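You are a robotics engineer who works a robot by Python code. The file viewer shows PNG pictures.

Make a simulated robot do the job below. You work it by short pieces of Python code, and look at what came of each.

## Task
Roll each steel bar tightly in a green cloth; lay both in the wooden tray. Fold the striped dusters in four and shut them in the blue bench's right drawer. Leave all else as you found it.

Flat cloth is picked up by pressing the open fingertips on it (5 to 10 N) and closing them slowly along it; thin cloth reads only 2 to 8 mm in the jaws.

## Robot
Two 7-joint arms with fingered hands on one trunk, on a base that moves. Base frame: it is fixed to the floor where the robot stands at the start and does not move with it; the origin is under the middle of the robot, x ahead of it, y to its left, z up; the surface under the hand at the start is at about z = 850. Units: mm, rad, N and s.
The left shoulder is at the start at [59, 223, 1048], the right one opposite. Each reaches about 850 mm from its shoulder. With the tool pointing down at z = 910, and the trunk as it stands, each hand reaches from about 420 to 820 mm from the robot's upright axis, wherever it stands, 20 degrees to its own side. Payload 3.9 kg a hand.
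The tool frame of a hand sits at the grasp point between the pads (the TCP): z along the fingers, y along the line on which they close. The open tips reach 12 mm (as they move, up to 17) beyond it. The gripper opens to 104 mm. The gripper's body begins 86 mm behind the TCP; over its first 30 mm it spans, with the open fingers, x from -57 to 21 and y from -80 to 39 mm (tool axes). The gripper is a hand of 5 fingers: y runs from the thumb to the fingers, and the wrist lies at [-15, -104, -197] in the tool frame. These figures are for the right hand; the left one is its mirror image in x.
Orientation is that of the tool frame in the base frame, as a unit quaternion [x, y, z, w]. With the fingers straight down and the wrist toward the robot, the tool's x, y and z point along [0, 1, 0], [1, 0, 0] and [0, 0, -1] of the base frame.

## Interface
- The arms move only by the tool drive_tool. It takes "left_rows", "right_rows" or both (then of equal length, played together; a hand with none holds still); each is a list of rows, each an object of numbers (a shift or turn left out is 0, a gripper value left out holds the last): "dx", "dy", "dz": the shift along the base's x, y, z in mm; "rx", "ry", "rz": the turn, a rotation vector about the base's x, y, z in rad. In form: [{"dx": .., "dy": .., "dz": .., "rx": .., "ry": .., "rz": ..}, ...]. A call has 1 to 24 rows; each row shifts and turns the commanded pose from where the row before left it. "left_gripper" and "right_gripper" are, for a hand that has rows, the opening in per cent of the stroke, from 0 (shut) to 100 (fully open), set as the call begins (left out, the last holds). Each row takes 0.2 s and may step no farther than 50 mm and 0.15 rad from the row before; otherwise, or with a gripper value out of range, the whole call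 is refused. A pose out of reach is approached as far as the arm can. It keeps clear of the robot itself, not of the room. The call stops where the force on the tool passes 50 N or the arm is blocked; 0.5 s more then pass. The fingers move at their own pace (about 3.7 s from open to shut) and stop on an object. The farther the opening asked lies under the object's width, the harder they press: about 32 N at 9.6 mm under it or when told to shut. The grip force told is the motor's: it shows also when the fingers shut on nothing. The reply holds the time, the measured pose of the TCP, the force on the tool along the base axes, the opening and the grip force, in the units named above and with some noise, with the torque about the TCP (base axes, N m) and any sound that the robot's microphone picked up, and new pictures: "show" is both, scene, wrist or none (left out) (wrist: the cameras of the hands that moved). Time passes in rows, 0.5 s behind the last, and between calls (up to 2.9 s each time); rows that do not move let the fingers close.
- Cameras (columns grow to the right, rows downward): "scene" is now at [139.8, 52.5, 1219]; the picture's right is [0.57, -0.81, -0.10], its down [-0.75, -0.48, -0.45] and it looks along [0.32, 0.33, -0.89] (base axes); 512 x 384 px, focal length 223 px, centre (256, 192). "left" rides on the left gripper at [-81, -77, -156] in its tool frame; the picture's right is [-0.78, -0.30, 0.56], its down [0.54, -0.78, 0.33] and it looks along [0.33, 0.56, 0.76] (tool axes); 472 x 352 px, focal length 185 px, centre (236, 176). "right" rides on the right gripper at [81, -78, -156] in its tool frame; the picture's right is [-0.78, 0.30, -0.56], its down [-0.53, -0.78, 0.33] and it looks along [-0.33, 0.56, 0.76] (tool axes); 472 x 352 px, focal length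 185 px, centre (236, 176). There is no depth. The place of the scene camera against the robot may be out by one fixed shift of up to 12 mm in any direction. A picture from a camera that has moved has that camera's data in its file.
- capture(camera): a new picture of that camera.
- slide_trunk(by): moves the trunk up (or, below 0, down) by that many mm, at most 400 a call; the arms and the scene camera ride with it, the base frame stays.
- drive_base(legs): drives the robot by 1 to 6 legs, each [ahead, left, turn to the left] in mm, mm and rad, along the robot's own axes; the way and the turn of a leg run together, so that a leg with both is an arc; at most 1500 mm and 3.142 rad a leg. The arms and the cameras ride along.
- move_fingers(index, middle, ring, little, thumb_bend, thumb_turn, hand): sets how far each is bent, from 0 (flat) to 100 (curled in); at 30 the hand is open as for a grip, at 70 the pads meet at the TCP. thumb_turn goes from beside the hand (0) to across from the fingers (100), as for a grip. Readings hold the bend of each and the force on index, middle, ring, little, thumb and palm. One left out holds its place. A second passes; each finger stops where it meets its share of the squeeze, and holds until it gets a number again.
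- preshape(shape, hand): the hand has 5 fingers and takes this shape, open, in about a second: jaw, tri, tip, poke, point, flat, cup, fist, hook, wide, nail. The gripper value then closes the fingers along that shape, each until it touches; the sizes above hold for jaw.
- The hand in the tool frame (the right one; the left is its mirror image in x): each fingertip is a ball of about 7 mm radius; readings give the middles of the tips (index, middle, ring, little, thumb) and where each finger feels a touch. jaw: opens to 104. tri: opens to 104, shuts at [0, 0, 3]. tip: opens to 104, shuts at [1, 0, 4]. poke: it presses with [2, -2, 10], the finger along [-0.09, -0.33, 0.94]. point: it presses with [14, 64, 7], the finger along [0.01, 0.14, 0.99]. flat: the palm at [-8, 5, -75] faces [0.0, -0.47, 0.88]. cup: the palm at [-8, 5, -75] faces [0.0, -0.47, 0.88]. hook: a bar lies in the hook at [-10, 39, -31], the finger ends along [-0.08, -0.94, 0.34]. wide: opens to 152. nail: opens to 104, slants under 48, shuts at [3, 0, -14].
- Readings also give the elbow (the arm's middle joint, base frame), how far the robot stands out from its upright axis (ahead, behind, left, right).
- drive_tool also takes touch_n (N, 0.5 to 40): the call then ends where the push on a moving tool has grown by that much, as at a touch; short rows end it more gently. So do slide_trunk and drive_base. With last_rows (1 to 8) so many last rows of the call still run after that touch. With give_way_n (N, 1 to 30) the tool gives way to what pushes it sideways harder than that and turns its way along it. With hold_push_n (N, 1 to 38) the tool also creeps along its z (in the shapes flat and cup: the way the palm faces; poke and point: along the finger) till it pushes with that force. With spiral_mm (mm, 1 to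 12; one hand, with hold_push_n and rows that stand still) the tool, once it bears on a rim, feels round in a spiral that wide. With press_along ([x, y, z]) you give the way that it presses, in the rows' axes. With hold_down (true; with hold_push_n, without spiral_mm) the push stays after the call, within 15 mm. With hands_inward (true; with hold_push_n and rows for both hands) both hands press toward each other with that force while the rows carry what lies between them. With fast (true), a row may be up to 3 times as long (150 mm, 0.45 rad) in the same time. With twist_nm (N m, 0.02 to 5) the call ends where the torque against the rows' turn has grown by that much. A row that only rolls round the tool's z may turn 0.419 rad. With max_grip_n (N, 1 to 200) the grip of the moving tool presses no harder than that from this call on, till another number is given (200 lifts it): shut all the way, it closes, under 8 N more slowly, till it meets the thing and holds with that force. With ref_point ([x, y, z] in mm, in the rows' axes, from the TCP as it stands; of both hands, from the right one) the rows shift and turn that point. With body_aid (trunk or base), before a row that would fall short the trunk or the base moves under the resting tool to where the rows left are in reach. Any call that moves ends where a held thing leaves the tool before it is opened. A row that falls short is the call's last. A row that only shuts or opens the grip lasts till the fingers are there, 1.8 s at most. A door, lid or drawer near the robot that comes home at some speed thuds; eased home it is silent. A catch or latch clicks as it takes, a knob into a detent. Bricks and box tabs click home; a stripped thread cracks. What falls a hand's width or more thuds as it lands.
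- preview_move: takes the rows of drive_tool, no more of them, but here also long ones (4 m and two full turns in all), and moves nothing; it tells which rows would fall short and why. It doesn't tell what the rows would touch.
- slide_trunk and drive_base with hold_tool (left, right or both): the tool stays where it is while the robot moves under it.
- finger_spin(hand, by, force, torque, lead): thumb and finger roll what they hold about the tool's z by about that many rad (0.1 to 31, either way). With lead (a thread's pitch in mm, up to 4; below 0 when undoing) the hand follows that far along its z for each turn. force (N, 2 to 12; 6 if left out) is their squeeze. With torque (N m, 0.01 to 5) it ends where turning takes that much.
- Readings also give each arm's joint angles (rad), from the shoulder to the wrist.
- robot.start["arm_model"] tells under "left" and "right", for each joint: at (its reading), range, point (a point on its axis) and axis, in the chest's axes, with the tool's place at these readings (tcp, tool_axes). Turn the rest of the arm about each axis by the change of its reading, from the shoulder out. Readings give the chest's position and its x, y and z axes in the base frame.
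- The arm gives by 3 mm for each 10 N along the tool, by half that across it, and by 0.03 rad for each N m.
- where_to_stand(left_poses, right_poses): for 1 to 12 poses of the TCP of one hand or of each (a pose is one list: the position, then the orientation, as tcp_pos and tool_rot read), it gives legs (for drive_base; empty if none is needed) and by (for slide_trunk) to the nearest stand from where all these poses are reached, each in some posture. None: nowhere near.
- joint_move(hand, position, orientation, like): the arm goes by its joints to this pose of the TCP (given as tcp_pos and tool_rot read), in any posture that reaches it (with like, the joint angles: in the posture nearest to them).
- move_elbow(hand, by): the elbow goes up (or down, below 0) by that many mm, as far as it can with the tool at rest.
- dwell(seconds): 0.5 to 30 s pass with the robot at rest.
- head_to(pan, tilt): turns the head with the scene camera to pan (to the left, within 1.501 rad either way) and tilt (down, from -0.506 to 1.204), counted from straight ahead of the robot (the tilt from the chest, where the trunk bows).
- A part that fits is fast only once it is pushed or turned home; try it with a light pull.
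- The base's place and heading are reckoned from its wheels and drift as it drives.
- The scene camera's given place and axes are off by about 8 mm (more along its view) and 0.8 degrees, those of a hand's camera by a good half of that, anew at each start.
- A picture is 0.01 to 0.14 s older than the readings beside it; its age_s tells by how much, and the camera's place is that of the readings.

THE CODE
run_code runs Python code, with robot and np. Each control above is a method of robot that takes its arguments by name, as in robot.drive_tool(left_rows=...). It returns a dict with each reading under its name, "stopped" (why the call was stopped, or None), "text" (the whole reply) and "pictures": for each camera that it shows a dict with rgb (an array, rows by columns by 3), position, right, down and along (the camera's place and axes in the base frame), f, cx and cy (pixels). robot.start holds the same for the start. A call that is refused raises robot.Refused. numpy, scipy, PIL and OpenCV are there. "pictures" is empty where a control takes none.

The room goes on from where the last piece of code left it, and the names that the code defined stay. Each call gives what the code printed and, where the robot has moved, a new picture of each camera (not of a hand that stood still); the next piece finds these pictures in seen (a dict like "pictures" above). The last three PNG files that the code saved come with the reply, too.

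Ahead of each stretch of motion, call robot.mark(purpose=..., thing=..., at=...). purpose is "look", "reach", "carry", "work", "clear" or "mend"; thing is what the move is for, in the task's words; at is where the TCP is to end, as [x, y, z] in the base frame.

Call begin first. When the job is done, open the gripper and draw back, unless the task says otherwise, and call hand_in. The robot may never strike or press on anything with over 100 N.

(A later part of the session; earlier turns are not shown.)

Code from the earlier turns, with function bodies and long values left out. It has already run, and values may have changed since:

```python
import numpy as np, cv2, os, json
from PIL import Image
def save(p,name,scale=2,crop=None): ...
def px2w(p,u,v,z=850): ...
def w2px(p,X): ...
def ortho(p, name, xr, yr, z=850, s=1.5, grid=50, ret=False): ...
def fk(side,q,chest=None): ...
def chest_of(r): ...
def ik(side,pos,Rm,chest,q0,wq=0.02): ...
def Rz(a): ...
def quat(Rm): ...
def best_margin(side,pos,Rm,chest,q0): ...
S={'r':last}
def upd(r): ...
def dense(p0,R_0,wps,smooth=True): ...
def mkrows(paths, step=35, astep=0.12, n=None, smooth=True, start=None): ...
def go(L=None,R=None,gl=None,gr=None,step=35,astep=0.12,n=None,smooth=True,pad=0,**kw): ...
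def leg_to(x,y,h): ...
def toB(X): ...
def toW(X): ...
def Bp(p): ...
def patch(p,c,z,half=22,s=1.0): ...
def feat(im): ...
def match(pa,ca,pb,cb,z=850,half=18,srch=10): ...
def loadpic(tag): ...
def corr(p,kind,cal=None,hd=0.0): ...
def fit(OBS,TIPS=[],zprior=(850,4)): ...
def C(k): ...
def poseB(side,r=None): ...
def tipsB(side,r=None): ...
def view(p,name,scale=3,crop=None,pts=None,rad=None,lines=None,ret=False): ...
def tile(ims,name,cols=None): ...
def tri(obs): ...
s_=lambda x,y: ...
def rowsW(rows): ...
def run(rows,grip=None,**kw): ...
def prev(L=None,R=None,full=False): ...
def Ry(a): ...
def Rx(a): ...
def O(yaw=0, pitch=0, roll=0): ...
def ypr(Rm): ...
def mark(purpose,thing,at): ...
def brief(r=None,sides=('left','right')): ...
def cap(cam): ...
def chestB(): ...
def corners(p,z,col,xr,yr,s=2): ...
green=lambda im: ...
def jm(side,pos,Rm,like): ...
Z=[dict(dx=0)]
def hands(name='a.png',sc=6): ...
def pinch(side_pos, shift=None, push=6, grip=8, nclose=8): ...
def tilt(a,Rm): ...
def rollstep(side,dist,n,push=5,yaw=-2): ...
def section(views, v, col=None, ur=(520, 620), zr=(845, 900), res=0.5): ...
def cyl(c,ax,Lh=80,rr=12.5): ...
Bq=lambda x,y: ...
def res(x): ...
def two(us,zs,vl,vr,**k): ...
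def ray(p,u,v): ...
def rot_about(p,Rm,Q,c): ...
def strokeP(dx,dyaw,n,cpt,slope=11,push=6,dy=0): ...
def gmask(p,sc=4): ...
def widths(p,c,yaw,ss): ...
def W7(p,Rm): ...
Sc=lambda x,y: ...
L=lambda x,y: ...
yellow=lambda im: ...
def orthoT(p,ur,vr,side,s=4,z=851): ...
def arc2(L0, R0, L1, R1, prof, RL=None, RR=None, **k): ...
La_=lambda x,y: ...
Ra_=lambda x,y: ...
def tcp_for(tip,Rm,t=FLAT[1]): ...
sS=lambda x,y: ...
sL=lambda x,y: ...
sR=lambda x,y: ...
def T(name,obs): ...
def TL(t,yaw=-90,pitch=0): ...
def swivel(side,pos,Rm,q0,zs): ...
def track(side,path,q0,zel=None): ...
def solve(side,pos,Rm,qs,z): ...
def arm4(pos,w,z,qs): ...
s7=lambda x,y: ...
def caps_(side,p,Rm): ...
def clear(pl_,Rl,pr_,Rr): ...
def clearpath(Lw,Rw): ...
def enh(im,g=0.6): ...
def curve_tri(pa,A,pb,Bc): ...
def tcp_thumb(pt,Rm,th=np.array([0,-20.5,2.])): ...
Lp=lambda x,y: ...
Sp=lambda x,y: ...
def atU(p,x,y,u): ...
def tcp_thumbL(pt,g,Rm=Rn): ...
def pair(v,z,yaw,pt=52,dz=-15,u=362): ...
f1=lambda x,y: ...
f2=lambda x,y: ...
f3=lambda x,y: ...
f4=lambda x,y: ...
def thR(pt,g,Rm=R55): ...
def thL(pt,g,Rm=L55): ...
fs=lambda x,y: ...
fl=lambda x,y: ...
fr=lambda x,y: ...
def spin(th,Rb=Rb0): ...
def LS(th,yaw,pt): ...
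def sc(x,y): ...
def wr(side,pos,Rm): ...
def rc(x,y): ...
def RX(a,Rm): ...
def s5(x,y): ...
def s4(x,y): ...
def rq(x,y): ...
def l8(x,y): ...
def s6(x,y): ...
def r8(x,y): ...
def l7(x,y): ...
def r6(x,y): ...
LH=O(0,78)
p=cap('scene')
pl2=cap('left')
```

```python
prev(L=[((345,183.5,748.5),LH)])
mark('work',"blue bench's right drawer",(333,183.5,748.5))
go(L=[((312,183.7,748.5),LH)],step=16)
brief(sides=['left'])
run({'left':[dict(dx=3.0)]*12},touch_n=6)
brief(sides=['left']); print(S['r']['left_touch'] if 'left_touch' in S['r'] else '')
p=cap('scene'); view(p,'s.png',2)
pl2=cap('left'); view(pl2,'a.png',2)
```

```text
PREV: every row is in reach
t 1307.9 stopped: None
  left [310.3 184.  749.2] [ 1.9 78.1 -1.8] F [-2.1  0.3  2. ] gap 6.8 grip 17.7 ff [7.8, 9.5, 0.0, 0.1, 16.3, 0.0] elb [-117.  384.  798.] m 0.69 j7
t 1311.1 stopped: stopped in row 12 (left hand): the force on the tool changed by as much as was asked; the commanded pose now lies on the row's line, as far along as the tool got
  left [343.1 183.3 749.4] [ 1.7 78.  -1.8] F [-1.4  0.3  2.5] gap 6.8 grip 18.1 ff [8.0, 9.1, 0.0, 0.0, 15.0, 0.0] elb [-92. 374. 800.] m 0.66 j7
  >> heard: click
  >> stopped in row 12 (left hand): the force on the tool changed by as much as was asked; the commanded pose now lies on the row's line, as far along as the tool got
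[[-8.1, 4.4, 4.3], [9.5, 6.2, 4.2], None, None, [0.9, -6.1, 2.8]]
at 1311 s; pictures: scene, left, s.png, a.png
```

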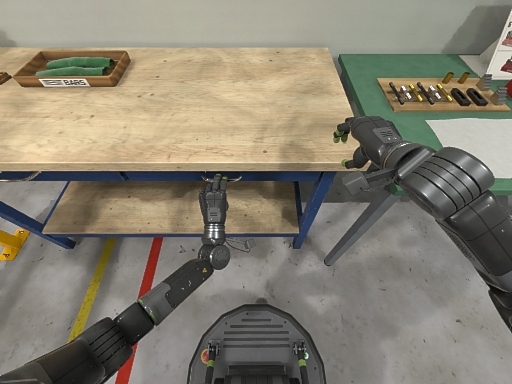

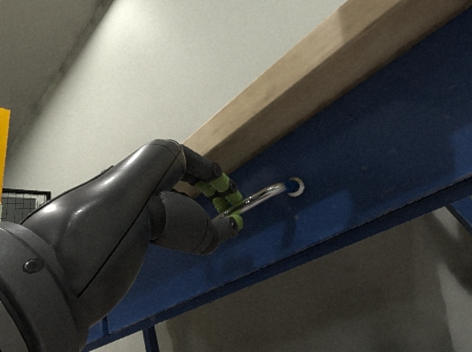

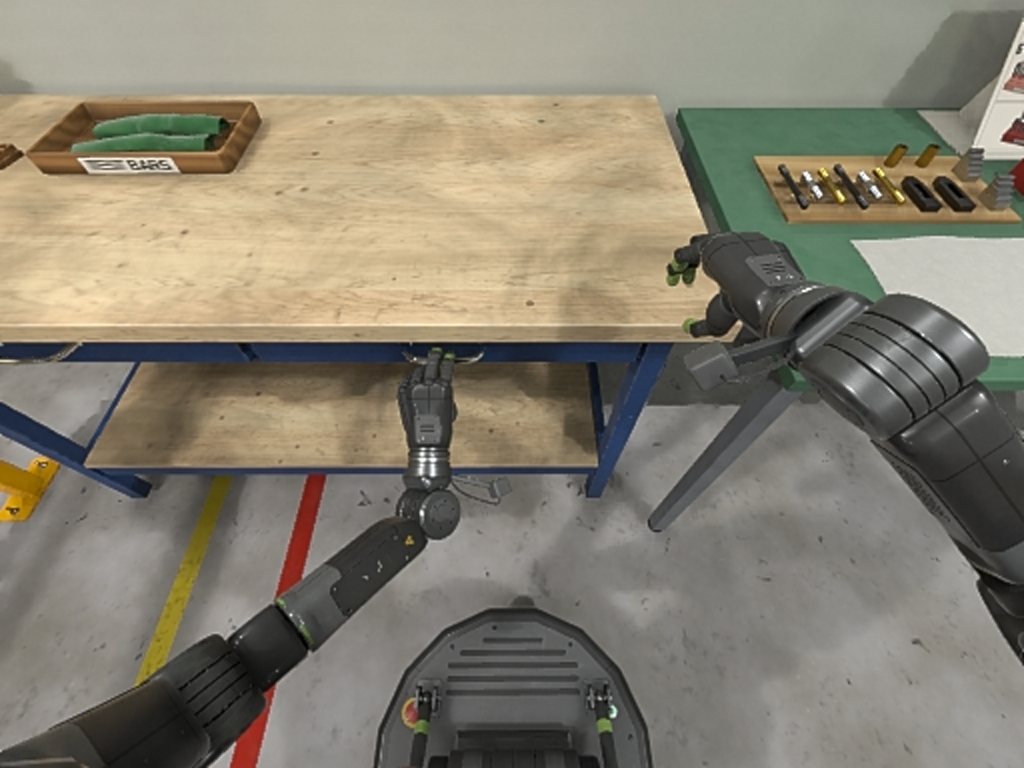

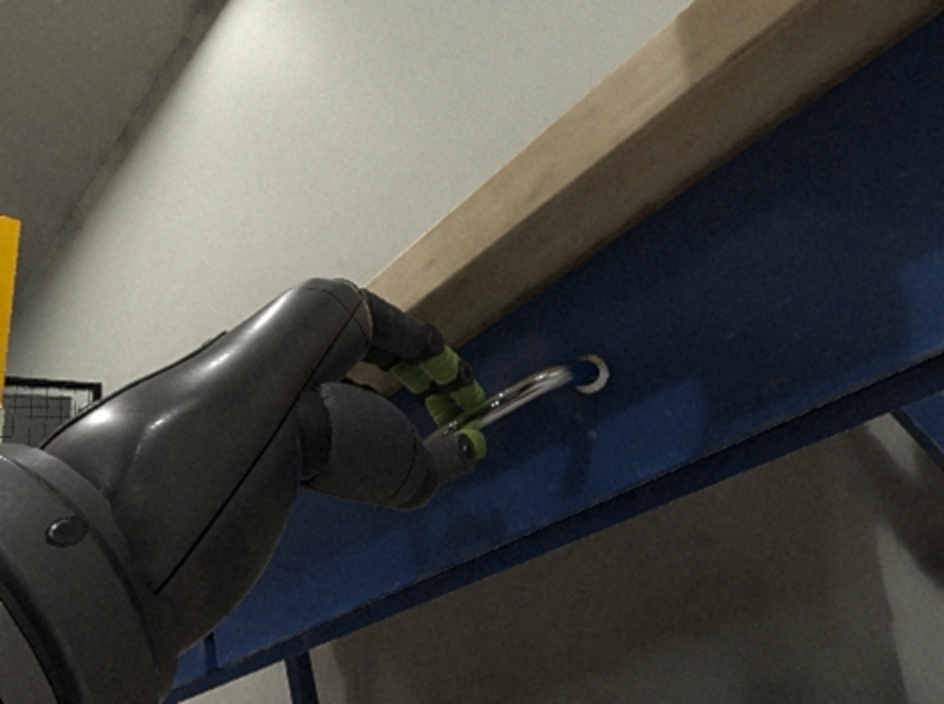

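```python
run({'left':[dict(dx=1.5)]*6},touch_n=6)
brief(sides=['left']); print(S['r']['left_touch'] if 'left_touch' in S['r'] else '')
```

```text
t 1312.4 stopped: stopped in row 4 (left hand): the force on the tool changed by as much as was asked; the commanded pose now lies on the row's line, as far along as the tool got
  left [343.4 183.3 749.4] [ 1.7 78.  -1.8] F [-3.2  0.2  2.5] gap 7.1 grip 17.8 ff [8.2, 9.5, 0.0, 0.0, 15.9, 0.1] elb [-91. 374. 800.] m 0.66 j7
  >> stopped in row 4 (left hand): the force on the tool changed by as much as was asked; the commanded pose now lies on the row's line, as far along as the tool got
[[-7.8, 4.9, 3.5], [9.6, 6.0, 2.5], None, None, [1.1, -6.0, 2.0]]
at 1312 s; pictures: scene
```

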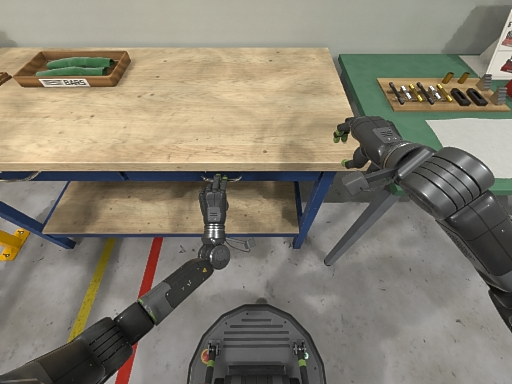

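```python
mark('clear',"blue bench's right drawer",(110,215,770))
run({'left':Z*4},{'left':26})
Lw26=[((300,184,749),LH),((255,195,755),O(0,76))]
prev(L=Lw26)
go(L=Lw26,step=18)
brief(sides=['left'])
r=upd(robot.drive_base(legs=[[-150,0,0]]))
brief()
p=cap('scene'); view(p,'s.png',2)
pl2=cap('left'); view(pl2,'a.png',2)
view(p,'b.png',8,crop=(20,10,190,70))
```

```text
PREV: every row is in reach
t 1316.5 stopped: None
  left [255.6 195.7 754.6] [-1.5 75.8  1.7] F [-0.  -0.2  0. ] gap 28.2 grip 0.1 ff [0.0, 0.0, 0.0, 0.0, 0.0, 0.1] elb [-162.  414.  804.] m 0.79 j2
t 1318.4 stopped: None
  left [103.4 193.5 754.9] [-1.5 75.9  1.6] F [ 0.1 -0.   0.3] gap 28.2 grip 0.0 ff [0.1, 0.1, 0.1, 0.0, 0.0, 0.1] elb [-314.  412.  804.] m 0.79 j2
  right [ 124.3 -112.8  950.8] [10.  28.  -0.2] F [ 0.   0.  -0.3] gap 39.1 grip 0.0 ff [0.1, 0.0, 0.0, 0.0, 0.0, 0.0] elb [-188. -371.  908.] m 0.08 j4
at 1318 s; pictures: scene, right, left, s.png, a.png, b.png
```

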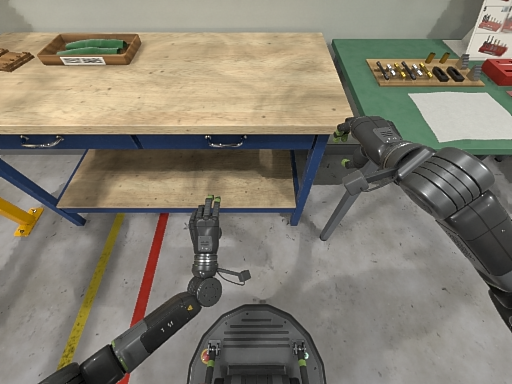

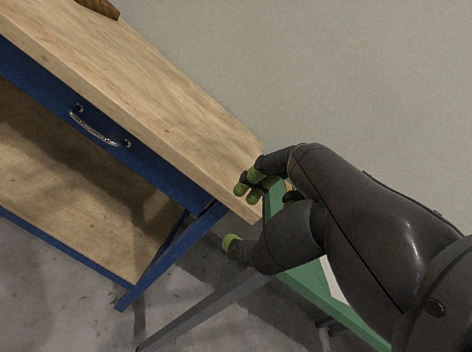

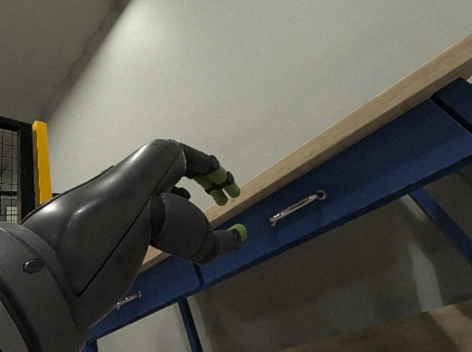

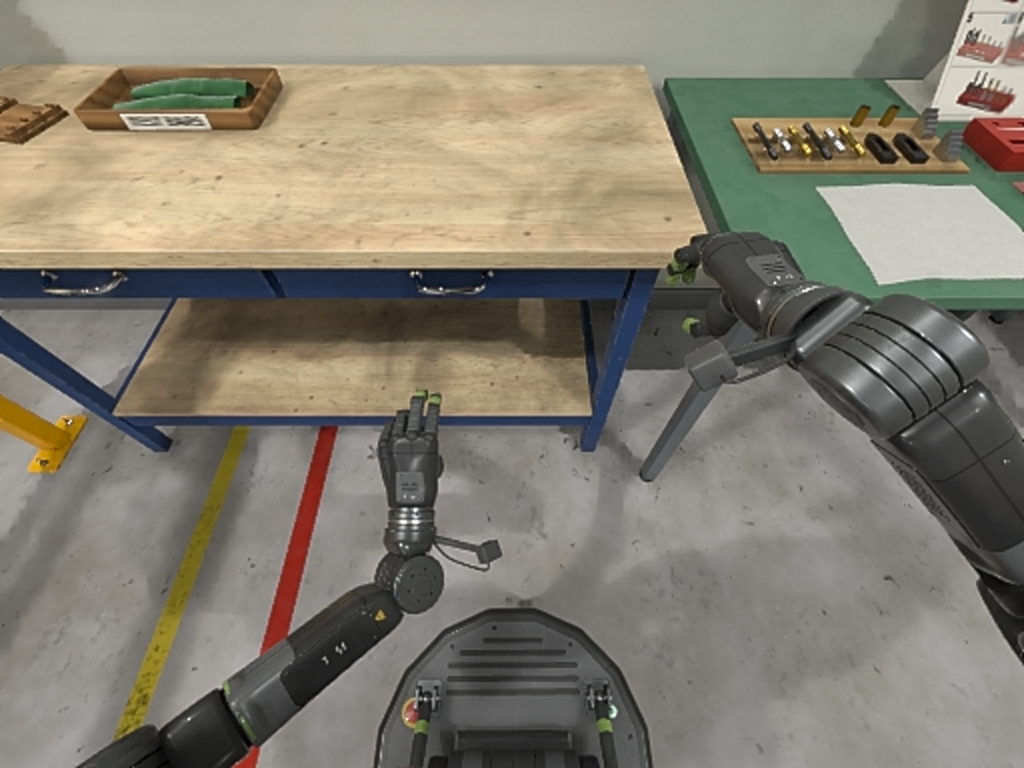

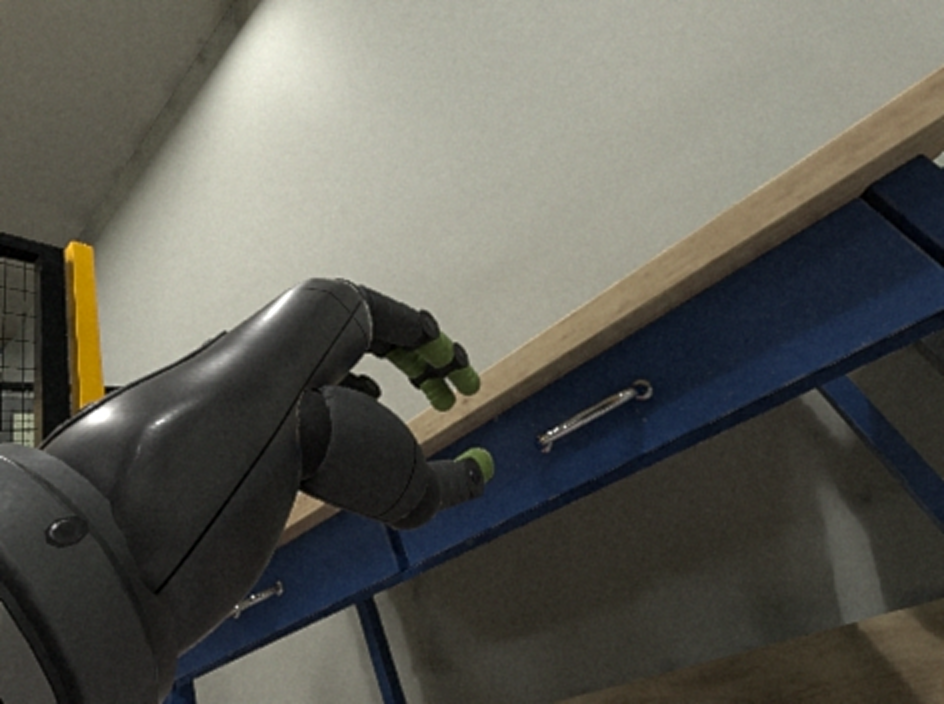

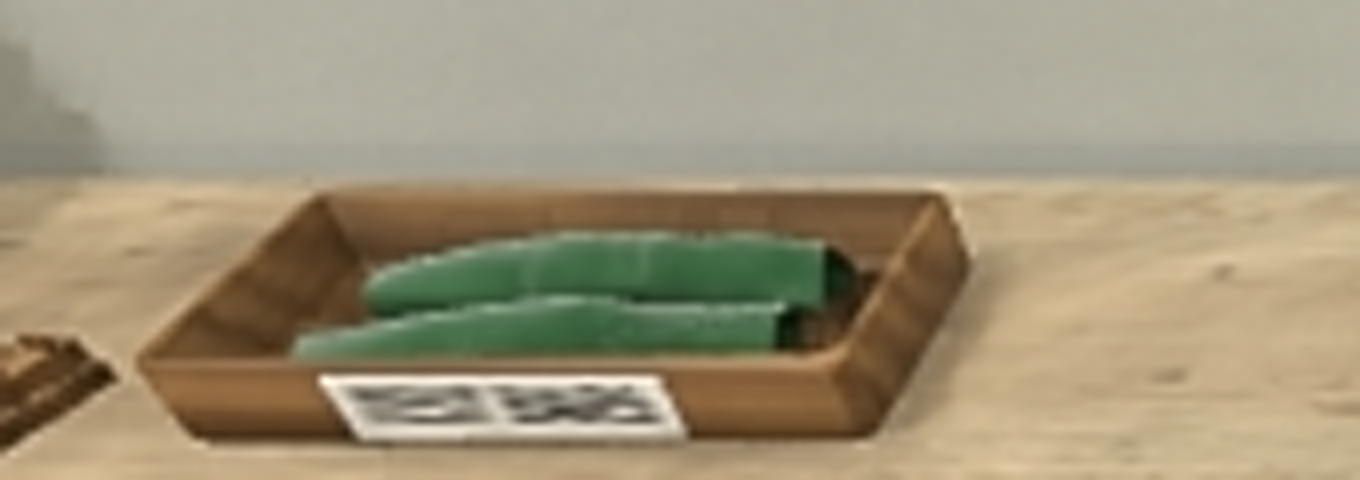

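```python
import os,glob
fs=sorted(glob.glob('*.png'),key=os.path.getmtime); print(fs)
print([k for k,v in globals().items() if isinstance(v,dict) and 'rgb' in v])
Image.fromarray(cv2.resize(robot.start['pictures']['scene']['rgb'],None,fx=2,fy=2,interpolation=cv2.INTER_CUBIC)).save('start_again.png')
```

```text
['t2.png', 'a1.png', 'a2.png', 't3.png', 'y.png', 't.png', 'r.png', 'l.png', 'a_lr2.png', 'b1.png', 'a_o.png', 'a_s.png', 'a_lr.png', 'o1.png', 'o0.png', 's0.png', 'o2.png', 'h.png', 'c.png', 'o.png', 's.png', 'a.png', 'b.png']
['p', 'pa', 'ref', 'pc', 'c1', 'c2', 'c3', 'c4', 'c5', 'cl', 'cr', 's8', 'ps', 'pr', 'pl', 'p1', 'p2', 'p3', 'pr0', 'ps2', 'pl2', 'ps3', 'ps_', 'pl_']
at 1318 s; pictures: start_again.png
```

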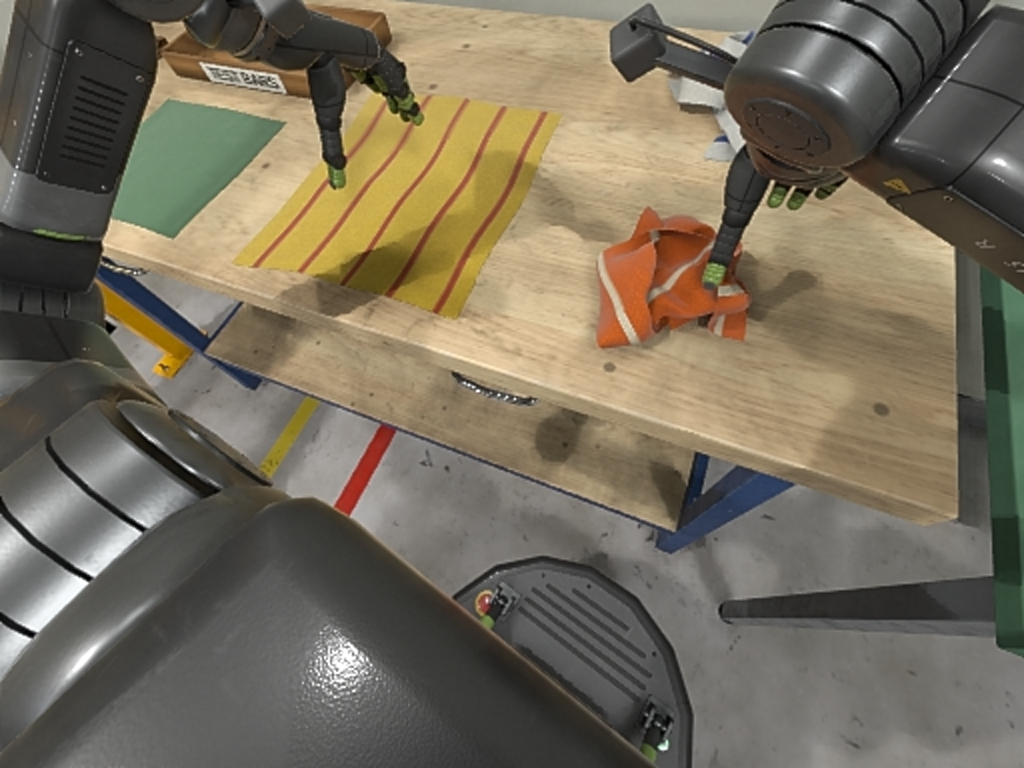

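```python
mark('clear','hands',poseB('left',S['r'])[0])
run({'left':Z*2,'right':Z*2},{'left':100,'right':100})
mark('look','striped dusters',poseB('left',S['r'])[0])
r=upd(robot.head_to(pan=-0.75,tilt=0.45)); a=view(cap('scene'),'',2,ret=True)
r=upd(robot.head_to(pan=0.55,tilt=0.5)); b=view(cap('scene'),'',2,ret=True)
Image.fromarray(a).save('a.png'); Image.fromarray(b).save('b.png')
brief()
```

```text
t 1324.3 stopped: None
  left [103.9 193.7 754.4] [-1.5 75.9  1.6] F [ 0.3 -0.1  0.5] gap 101.7 grip 0.1 ff [0.0, 0.0, 0.0, 0.0, 0.1, 0.0] elb [-314.  412.  804.] m 0.79 j2
  right [ 125.7 -112.   949.8] [10.  27.9 -0.3] F [ 0.1  0.1 -0.1] gap 98.9 grip 0.1 ff [0.0, 0.1, 0.0, 0.0, 0.0, 0.0] elb [-188. -370.  907.] m 0.09 j4
at 1324 s; pictures: scene, right, left, a.png, b.png
```

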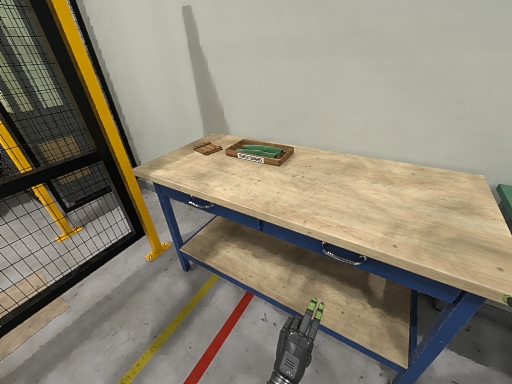

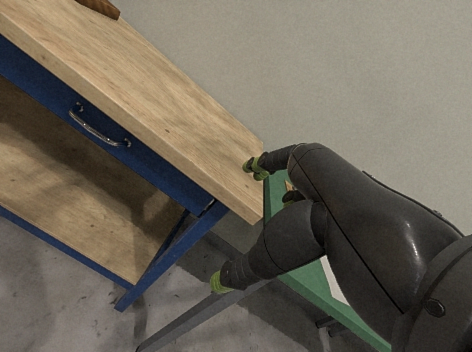

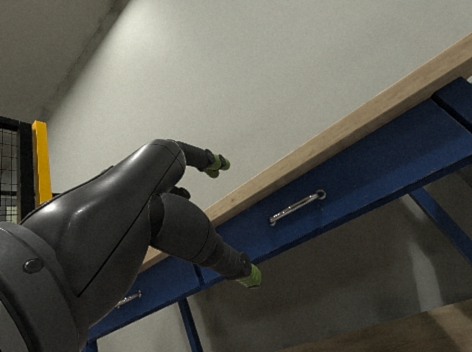

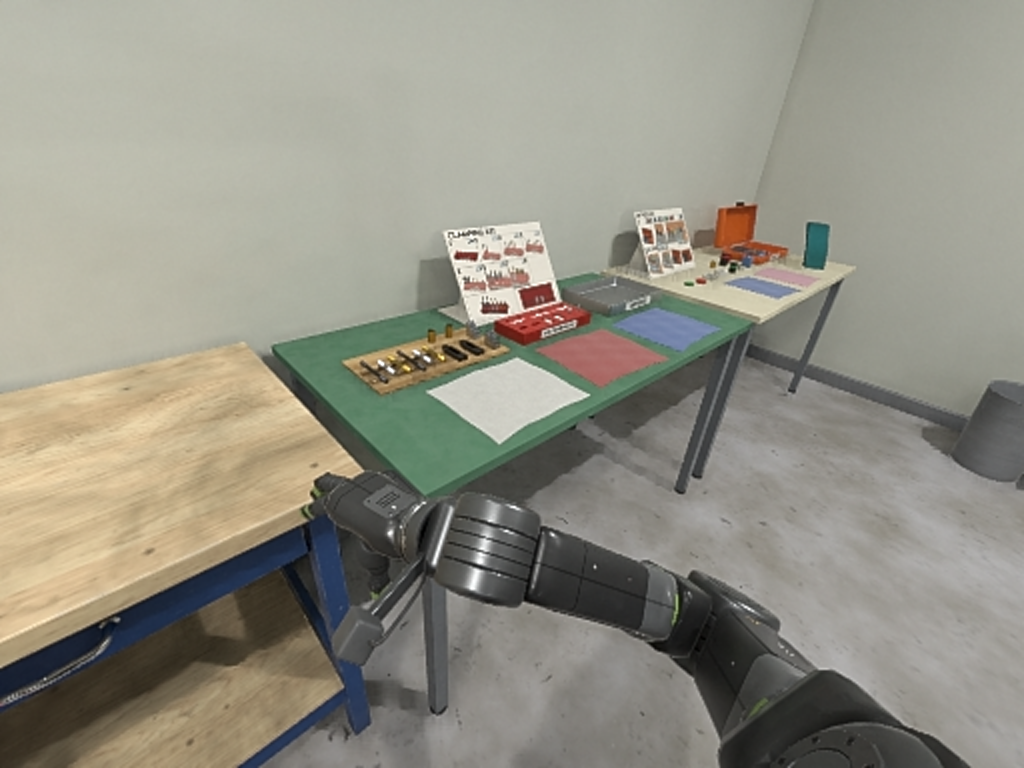

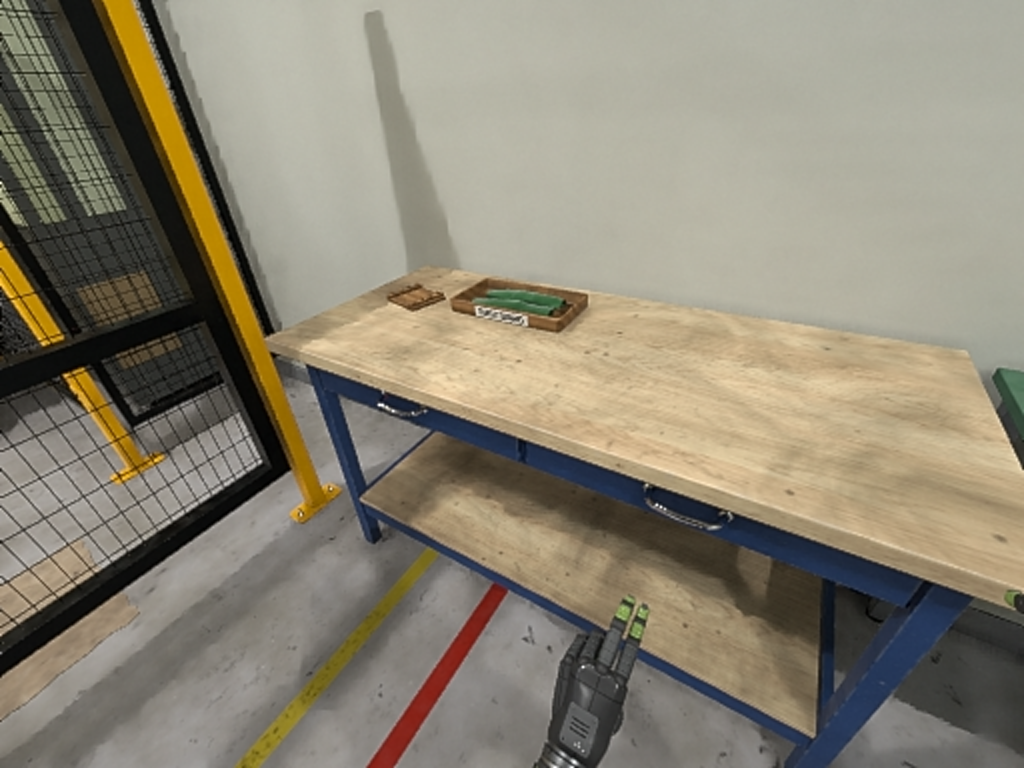

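Request:
hand_in()

```text
Handed in.
```

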